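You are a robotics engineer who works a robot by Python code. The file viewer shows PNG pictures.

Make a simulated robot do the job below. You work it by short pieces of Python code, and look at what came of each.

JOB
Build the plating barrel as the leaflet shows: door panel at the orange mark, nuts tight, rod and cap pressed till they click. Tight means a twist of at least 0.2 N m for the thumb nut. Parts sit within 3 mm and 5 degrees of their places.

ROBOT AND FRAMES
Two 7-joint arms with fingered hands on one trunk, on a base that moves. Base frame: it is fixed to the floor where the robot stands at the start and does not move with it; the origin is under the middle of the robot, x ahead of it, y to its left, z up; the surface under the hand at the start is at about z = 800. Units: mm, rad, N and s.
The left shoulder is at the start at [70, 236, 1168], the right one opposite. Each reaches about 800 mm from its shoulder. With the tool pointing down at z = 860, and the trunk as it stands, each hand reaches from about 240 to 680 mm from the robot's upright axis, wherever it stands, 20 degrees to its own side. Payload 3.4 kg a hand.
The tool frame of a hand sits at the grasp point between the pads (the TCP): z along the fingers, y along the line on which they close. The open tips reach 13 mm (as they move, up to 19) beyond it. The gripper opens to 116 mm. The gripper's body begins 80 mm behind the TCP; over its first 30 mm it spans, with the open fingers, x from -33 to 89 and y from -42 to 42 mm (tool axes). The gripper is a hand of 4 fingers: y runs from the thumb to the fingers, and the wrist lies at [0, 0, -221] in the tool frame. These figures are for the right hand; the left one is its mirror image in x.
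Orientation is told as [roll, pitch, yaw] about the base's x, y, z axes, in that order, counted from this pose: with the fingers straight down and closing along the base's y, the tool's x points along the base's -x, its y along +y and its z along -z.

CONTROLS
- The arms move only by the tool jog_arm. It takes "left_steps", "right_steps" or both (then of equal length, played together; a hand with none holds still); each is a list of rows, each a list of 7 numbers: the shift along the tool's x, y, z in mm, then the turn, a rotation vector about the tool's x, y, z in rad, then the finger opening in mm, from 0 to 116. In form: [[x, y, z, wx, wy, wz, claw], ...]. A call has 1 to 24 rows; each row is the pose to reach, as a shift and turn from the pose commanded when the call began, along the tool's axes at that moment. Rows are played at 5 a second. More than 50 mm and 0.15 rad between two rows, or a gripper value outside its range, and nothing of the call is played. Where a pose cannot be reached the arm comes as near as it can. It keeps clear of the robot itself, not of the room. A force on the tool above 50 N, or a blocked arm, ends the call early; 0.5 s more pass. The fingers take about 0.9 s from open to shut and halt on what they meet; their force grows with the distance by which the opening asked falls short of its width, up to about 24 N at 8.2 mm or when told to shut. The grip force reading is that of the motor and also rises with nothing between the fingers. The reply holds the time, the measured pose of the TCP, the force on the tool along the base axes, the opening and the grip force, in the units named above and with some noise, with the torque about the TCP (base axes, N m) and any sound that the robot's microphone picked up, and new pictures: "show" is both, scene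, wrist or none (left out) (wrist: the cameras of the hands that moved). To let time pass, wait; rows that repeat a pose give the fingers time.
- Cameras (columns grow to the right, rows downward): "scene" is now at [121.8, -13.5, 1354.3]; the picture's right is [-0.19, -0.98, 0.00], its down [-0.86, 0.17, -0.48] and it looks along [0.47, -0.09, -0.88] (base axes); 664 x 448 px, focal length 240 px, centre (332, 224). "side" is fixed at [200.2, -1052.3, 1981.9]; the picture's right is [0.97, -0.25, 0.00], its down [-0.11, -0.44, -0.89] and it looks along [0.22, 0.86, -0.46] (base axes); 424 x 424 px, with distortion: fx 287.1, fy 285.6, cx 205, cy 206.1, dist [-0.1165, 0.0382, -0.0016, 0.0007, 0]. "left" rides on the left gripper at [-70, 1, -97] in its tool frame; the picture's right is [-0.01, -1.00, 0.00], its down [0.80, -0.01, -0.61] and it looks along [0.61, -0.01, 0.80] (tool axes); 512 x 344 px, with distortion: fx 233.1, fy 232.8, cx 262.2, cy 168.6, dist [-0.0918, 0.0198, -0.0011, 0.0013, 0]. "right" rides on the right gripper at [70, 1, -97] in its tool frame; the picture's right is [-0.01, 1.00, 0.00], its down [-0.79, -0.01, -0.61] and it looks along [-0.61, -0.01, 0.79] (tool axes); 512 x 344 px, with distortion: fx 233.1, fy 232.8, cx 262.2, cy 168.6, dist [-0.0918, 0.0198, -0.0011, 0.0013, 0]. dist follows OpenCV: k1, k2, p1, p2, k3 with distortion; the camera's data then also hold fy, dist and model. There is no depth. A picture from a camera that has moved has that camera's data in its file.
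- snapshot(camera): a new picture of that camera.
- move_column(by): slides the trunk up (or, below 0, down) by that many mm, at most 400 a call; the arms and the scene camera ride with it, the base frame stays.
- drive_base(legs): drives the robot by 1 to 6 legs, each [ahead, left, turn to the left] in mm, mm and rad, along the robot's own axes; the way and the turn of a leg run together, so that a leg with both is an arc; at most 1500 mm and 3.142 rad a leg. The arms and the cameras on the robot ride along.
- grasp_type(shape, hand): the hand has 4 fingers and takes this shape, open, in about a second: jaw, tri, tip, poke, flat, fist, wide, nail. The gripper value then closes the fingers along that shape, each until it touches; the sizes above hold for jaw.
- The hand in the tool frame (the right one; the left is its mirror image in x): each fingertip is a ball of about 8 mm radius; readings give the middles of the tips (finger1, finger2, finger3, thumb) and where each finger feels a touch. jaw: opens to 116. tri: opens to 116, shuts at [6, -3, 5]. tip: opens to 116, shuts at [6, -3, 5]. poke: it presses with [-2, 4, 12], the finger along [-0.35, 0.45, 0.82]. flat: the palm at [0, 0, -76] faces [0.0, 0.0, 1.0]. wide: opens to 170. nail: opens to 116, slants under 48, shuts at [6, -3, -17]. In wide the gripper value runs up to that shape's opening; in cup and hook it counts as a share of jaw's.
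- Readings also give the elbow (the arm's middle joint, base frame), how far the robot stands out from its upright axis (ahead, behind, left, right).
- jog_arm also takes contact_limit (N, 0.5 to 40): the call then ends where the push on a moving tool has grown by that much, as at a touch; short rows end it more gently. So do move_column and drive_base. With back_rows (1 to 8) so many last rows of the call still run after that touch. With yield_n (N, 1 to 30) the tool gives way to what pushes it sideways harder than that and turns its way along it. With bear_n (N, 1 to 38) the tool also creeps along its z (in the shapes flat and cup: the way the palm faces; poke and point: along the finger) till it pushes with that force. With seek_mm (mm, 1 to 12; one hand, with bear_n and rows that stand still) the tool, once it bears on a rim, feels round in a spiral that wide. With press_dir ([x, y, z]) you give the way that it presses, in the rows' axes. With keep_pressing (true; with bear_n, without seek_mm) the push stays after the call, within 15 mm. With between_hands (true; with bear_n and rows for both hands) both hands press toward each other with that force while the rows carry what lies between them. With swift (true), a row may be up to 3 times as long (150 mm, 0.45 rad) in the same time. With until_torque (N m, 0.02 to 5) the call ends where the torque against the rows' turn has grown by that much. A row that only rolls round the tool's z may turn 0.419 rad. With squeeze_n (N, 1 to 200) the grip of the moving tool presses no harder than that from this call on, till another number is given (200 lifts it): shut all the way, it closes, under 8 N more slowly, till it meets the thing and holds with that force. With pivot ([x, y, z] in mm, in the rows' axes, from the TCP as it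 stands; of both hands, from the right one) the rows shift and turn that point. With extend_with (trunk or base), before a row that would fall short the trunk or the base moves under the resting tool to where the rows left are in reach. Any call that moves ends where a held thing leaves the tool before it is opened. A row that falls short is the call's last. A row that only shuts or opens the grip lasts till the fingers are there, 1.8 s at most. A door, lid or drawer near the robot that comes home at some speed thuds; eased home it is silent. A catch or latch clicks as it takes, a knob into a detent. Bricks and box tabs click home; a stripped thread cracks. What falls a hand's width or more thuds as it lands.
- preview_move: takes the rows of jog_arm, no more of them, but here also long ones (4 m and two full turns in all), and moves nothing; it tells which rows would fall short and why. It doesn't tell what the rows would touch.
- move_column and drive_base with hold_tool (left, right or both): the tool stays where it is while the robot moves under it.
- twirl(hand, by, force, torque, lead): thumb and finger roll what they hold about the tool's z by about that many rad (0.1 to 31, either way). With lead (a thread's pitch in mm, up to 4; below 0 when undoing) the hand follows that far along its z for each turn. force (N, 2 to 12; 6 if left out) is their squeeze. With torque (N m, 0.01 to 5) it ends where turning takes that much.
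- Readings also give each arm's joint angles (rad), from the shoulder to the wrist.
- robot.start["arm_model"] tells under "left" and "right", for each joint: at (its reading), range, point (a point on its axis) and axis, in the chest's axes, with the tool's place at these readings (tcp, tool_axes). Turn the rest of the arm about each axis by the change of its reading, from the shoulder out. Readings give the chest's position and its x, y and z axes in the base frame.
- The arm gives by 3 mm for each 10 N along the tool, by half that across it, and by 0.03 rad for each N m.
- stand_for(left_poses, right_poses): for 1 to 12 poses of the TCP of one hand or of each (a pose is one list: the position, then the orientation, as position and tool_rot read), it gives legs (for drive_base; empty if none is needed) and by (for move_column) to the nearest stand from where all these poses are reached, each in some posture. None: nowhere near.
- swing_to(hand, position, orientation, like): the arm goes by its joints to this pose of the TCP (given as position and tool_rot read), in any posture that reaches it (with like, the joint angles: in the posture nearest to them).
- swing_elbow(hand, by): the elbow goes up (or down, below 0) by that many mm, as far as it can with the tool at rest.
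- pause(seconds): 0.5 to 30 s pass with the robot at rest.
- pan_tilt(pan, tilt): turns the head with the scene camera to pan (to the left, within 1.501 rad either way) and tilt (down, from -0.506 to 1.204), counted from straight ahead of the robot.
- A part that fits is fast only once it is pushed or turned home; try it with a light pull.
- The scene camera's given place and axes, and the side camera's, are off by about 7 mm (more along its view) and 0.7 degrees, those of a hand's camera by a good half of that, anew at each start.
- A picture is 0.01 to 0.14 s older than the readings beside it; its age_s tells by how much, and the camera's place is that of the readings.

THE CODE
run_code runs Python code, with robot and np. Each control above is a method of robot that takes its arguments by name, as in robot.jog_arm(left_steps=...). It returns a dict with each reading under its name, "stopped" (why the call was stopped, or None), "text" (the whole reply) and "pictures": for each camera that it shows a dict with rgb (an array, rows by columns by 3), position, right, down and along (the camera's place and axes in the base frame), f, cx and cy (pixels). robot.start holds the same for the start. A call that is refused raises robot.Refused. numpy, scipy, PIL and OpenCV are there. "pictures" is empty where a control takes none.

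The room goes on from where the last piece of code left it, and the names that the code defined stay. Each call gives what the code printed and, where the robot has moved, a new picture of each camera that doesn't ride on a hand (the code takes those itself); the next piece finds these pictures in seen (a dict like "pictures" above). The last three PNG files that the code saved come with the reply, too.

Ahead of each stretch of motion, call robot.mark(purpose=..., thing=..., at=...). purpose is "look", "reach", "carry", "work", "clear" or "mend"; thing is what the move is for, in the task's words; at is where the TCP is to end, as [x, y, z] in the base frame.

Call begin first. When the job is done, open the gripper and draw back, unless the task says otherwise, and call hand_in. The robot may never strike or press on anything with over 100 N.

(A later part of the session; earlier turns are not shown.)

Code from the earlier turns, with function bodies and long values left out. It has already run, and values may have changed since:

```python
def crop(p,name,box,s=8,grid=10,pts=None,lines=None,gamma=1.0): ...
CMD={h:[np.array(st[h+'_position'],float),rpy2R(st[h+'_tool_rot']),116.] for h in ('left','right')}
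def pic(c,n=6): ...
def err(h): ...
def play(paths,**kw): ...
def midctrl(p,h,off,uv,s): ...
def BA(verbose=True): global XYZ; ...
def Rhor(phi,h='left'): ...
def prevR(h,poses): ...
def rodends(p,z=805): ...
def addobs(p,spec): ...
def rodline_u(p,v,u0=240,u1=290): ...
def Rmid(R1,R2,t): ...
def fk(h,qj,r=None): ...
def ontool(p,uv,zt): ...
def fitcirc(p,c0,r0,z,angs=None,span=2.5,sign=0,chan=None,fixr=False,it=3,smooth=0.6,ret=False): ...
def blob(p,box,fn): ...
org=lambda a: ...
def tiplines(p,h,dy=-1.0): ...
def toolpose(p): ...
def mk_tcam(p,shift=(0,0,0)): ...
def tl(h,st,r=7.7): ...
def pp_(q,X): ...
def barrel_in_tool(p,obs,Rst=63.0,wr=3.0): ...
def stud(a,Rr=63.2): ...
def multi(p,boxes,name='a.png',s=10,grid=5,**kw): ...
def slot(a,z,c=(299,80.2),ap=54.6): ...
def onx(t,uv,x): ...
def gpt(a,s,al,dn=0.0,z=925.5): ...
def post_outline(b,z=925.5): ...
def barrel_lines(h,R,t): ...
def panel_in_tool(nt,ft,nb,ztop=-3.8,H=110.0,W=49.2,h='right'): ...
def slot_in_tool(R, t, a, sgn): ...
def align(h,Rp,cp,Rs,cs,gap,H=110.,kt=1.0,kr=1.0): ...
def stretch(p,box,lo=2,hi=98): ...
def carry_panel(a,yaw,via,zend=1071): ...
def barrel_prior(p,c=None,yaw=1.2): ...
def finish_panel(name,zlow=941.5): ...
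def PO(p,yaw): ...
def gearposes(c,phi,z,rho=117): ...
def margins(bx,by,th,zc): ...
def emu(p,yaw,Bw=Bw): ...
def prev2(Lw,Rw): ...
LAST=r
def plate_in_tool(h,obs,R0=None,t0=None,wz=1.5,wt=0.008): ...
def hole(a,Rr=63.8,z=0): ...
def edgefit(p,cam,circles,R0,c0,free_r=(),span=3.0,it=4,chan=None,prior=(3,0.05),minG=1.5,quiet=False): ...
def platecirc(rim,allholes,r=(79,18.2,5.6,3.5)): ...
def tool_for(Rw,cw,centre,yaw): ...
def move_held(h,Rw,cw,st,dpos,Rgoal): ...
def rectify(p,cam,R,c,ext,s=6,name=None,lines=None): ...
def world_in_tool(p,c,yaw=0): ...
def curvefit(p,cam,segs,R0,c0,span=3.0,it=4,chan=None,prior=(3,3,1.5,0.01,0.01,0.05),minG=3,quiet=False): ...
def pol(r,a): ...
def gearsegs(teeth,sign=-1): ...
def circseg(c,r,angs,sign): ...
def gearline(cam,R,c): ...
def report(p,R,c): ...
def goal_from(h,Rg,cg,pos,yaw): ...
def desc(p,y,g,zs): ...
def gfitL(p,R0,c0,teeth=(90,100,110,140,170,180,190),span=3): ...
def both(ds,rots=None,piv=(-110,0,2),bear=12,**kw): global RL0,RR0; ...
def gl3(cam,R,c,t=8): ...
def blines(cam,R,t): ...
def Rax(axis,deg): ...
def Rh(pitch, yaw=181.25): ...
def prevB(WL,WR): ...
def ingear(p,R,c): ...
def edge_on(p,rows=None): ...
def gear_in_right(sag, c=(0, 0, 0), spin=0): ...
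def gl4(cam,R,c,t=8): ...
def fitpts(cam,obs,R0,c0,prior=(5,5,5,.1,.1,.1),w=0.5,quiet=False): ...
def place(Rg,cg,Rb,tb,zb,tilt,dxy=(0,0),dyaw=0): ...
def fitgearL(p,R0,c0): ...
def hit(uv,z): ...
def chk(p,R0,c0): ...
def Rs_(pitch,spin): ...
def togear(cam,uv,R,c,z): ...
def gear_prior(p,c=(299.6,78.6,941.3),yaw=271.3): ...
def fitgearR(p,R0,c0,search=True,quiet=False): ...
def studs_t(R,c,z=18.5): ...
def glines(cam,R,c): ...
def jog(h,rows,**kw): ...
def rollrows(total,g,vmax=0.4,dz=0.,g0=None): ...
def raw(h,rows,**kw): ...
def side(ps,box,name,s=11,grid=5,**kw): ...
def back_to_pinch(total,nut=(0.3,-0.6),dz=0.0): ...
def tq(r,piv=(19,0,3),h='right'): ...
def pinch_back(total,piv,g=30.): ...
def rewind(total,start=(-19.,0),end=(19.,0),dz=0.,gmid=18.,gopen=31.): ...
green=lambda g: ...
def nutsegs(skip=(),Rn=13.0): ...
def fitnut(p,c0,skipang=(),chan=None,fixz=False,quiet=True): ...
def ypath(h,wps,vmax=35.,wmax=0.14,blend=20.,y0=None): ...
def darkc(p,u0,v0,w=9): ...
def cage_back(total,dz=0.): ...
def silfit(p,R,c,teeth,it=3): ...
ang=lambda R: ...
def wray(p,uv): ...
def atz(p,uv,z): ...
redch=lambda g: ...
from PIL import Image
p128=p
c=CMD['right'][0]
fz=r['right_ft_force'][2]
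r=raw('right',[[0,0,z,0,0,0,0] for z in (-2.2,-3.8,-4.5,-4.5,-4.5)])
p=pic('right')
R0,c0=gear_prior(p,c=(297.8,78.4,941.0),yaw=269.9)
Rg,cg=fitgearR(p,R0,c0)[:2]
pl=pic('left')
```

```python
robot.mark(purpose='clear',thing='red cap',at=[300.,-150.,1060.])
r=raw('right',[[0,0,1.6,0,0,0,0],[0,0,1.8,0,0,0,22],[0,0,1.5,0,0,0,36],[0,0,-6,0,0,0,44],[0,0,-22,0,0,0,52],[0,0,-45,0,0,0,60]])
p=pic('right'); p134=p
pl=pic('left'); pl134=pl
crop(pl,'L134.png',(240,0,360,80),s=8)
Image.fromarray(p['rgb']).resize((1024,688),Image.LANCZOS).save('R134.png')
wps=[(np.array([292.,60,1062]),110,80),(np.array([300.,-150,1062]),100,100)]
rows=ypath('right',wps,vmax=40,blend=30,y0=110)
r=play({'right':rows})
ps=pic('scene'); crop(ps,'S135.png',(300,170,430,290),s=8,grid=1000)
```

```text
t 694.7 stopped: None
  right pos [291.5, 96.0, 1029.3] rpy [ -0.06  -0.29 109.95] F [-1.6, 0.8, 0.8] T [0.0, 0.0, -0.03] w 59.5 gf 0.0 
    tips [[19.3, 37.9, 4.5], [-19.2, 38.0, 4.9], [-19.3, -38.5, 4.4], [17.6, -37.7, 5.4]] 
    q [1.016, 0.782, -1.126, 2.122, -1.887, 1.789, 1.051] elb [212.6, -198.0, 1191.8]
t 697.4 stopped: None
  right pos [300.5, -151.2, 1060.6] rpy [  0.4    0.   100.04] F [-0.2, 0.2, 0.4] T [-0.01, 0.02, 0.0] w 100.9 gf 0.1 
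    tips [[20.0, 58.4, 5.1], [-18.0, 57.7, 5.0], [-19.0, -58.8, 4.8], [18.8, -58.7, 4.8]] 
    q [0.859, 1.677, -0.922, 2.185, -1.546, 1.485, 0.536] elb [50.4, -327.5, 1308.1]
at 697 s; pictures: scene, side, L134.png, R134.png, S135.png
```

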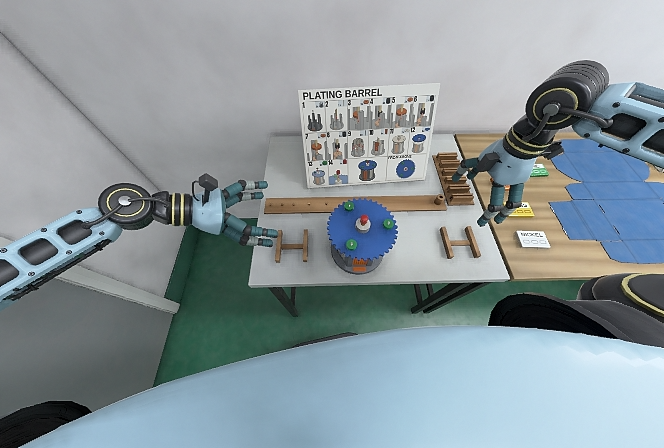

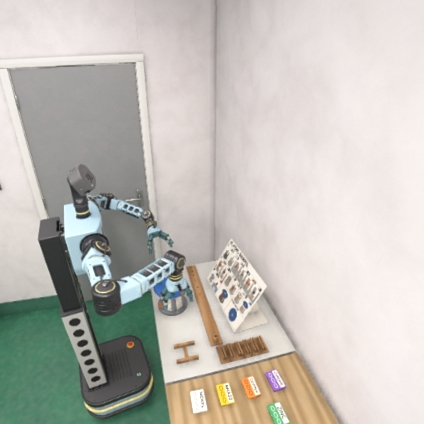

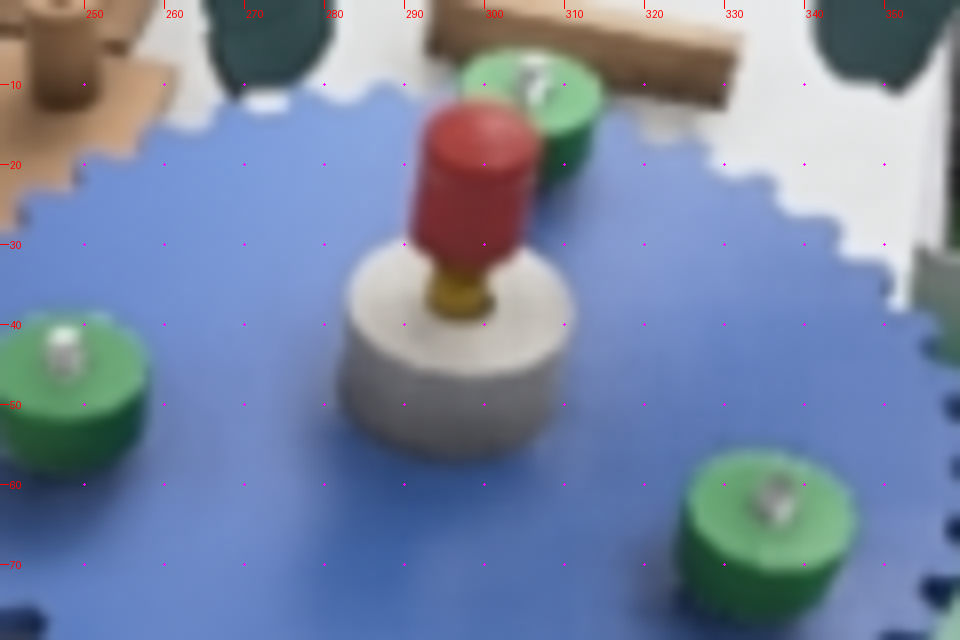

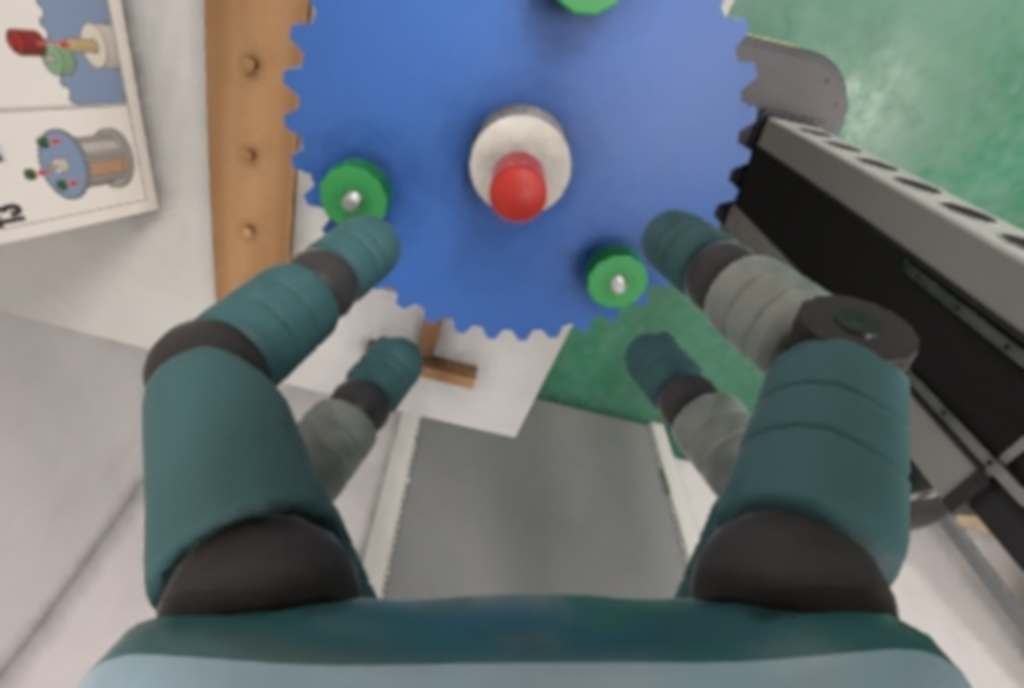

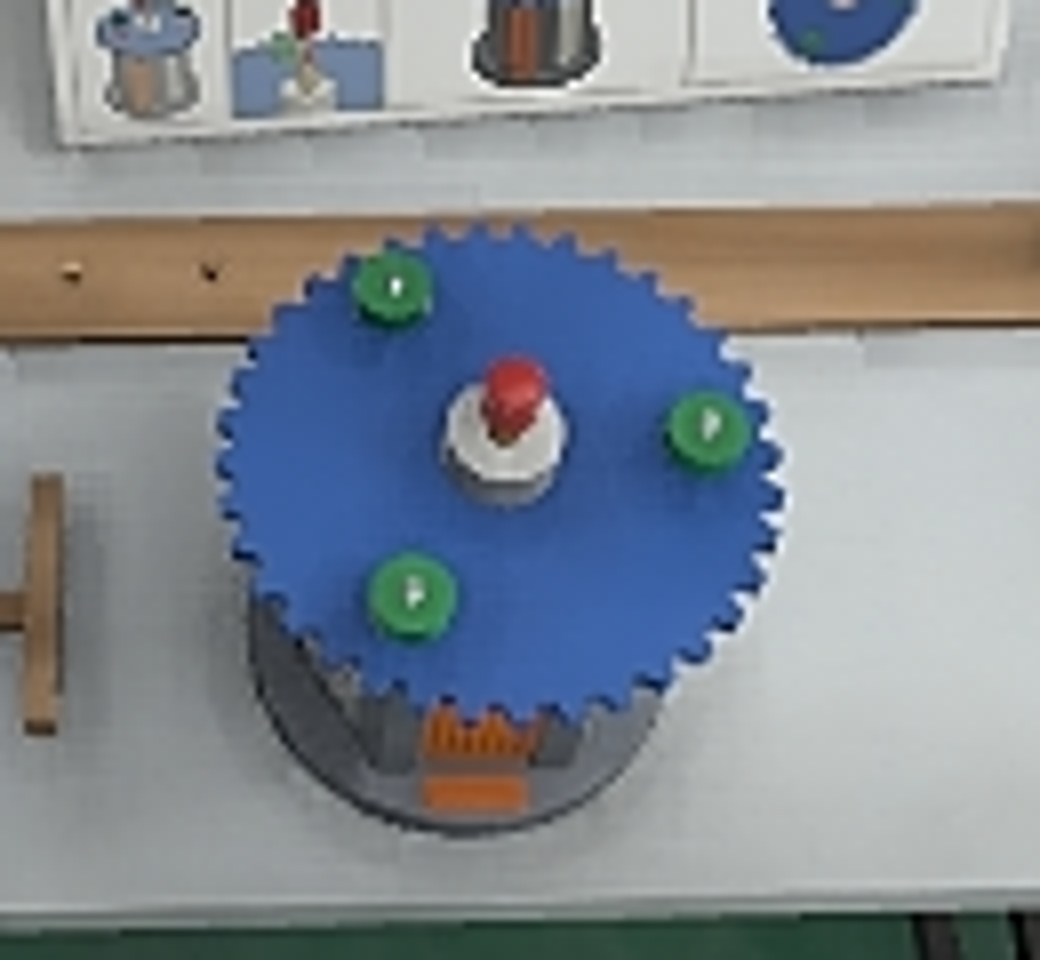

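```python
acc=np.mean([pic('scene')['rgb'].astype(float) for _ in range(8)],axis=0)
Image.fromarray(acc[150:195,305:430].astype(np.uint8)).resize((1250,450),Image.LANCZOS).save('F1.png')
accl=np.mean([pic('left')['rgb'].astype(float) for _ in range(6)],axis=0)
Image.fromarray(accl.astype(np.uint8)).resize((1280,860),Image.LANCZOS).save('F2.png')
accr=np.mean([pic('right')['rgb'].astype(float) for _ in range(6)],axis=0)
Image.fromarray(accr.astype(np.uint8)).resize((1280,860),Image.LANCZOS).save('F3.png')
```

```text
at 697 s; pictures: F1.png, F2.png, F3.png
```

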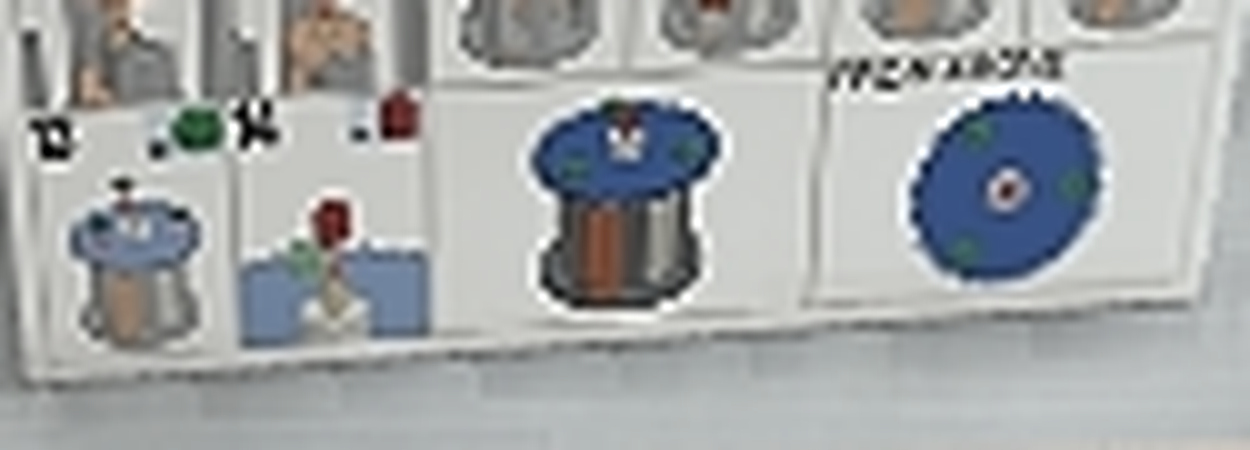

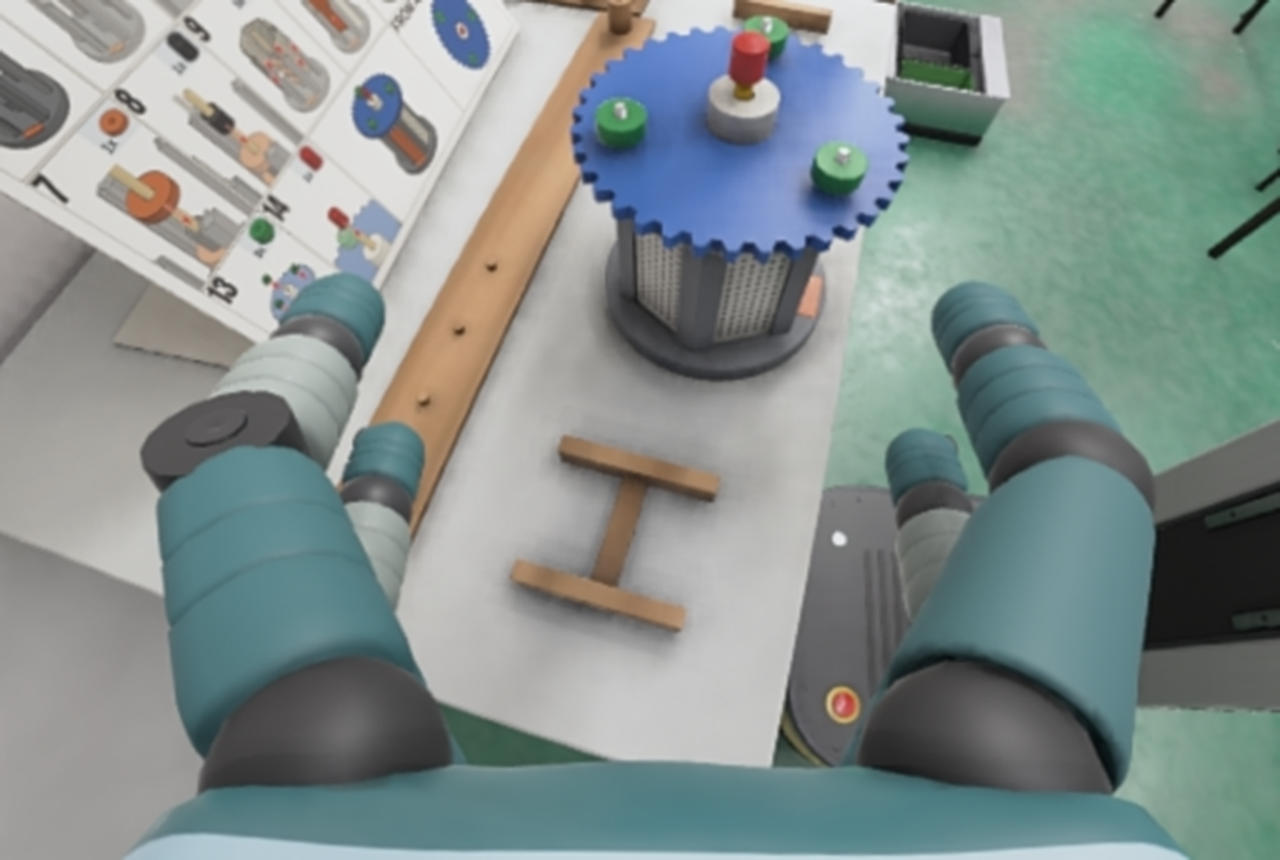

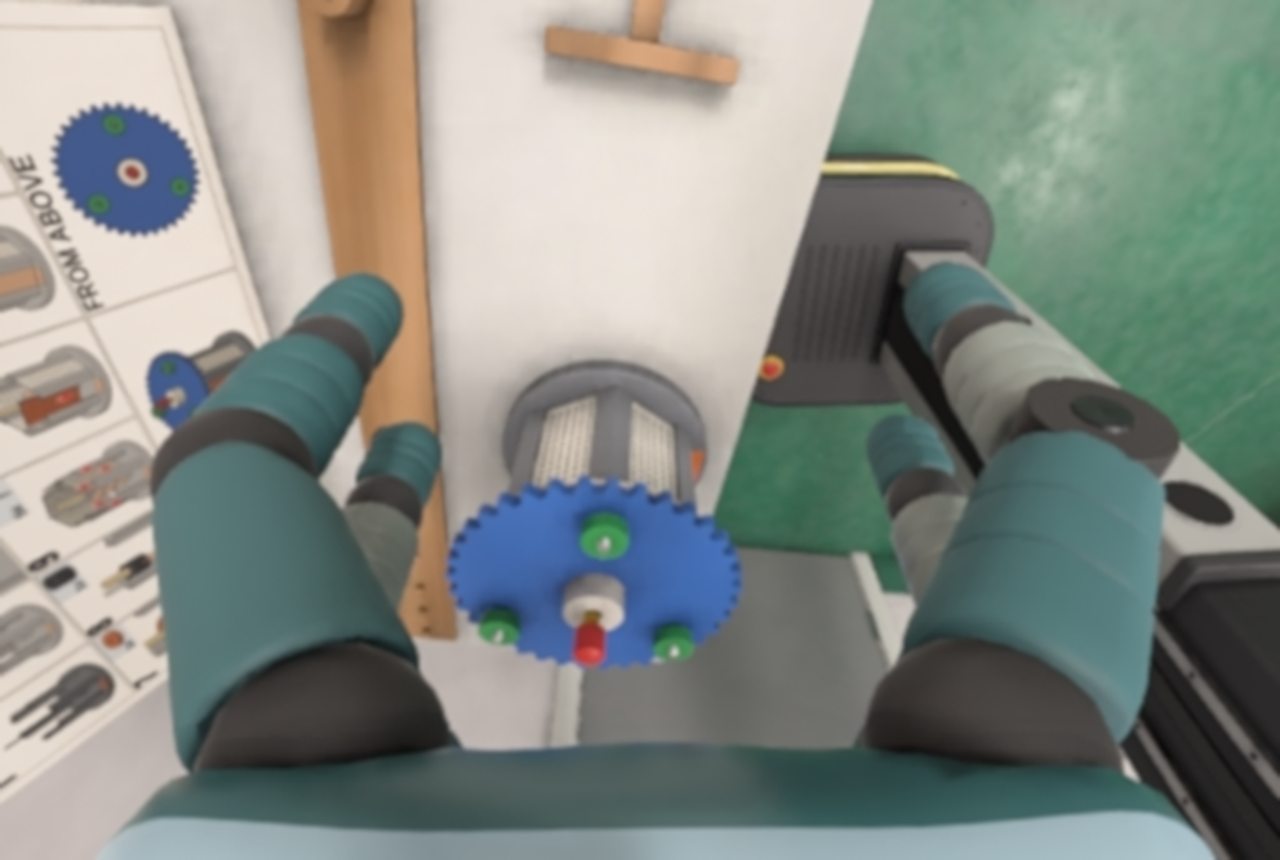

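```python
a=Image.fromarray(p128['rgb'][255:344,0:110]).resize((880,712),Image.LANCZOS)
b=Image.fromarray(accr[130:180,50:110].astype(np.uint8)).resize((854,712),Image.LANCZOS)
im=Image.new('RGB',(1734,712)); im.paste(a,(0,0)); im.paste(b,(880,0)); im.save('G1.png')
ps=pic('scene'); Image.fromarray(ps['rgb']).resize((1328,896),Image.LANCZOS).save('G2.png')
print(LAST['time'],LAST['right_position'],LAST['right_gripper_width'],LAST['left_position'],LAST['left_gripper_width'])
```

```text
697.4 [300.5, -151.2, 1060.6] 100.9 [282.0, 300.5, 1040.8] 109.3
at 697 s; pictures: G1.png, G2.png
```

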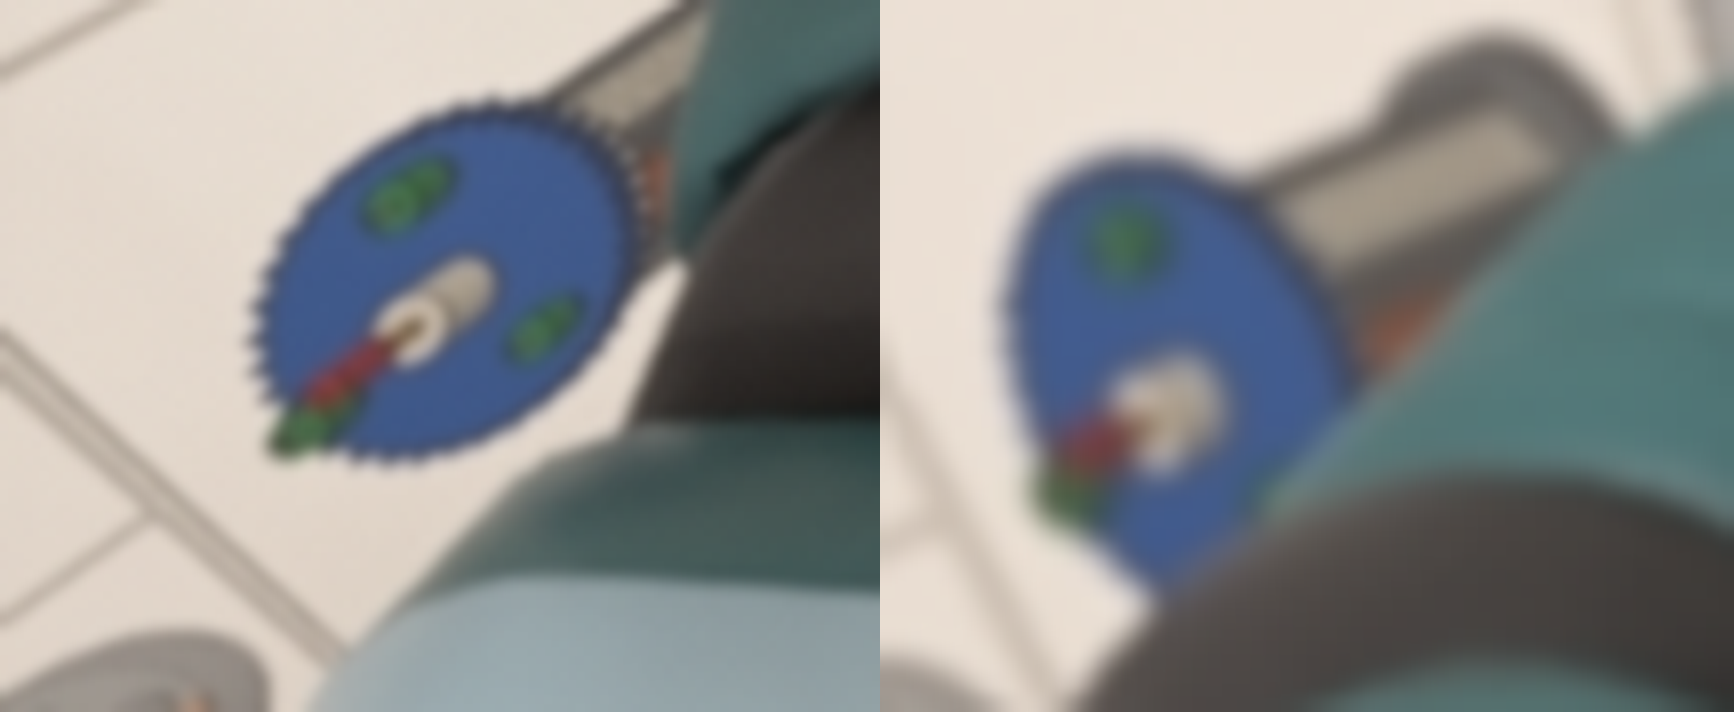

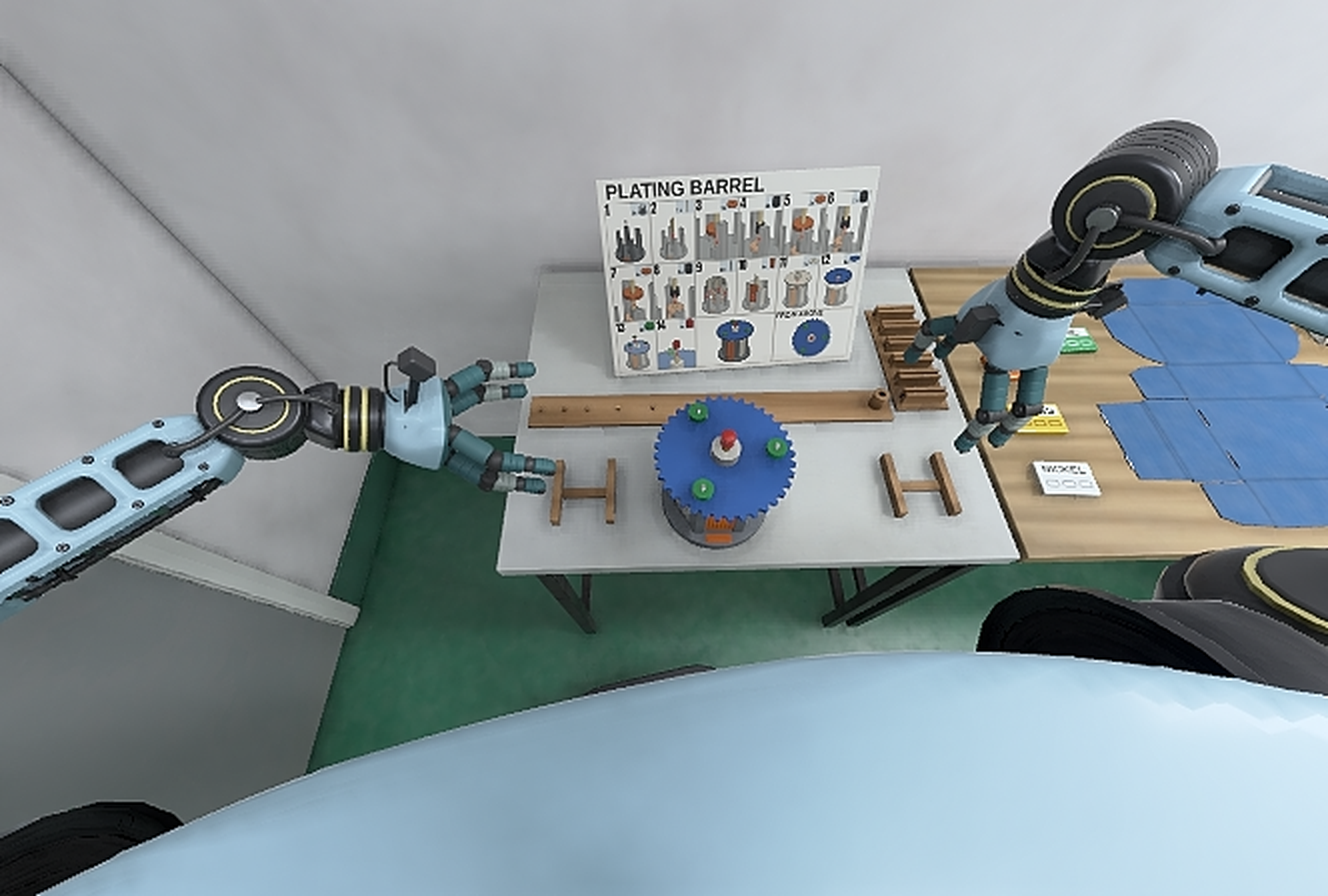

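Request:
hand_in()

```text
Handed in.
```

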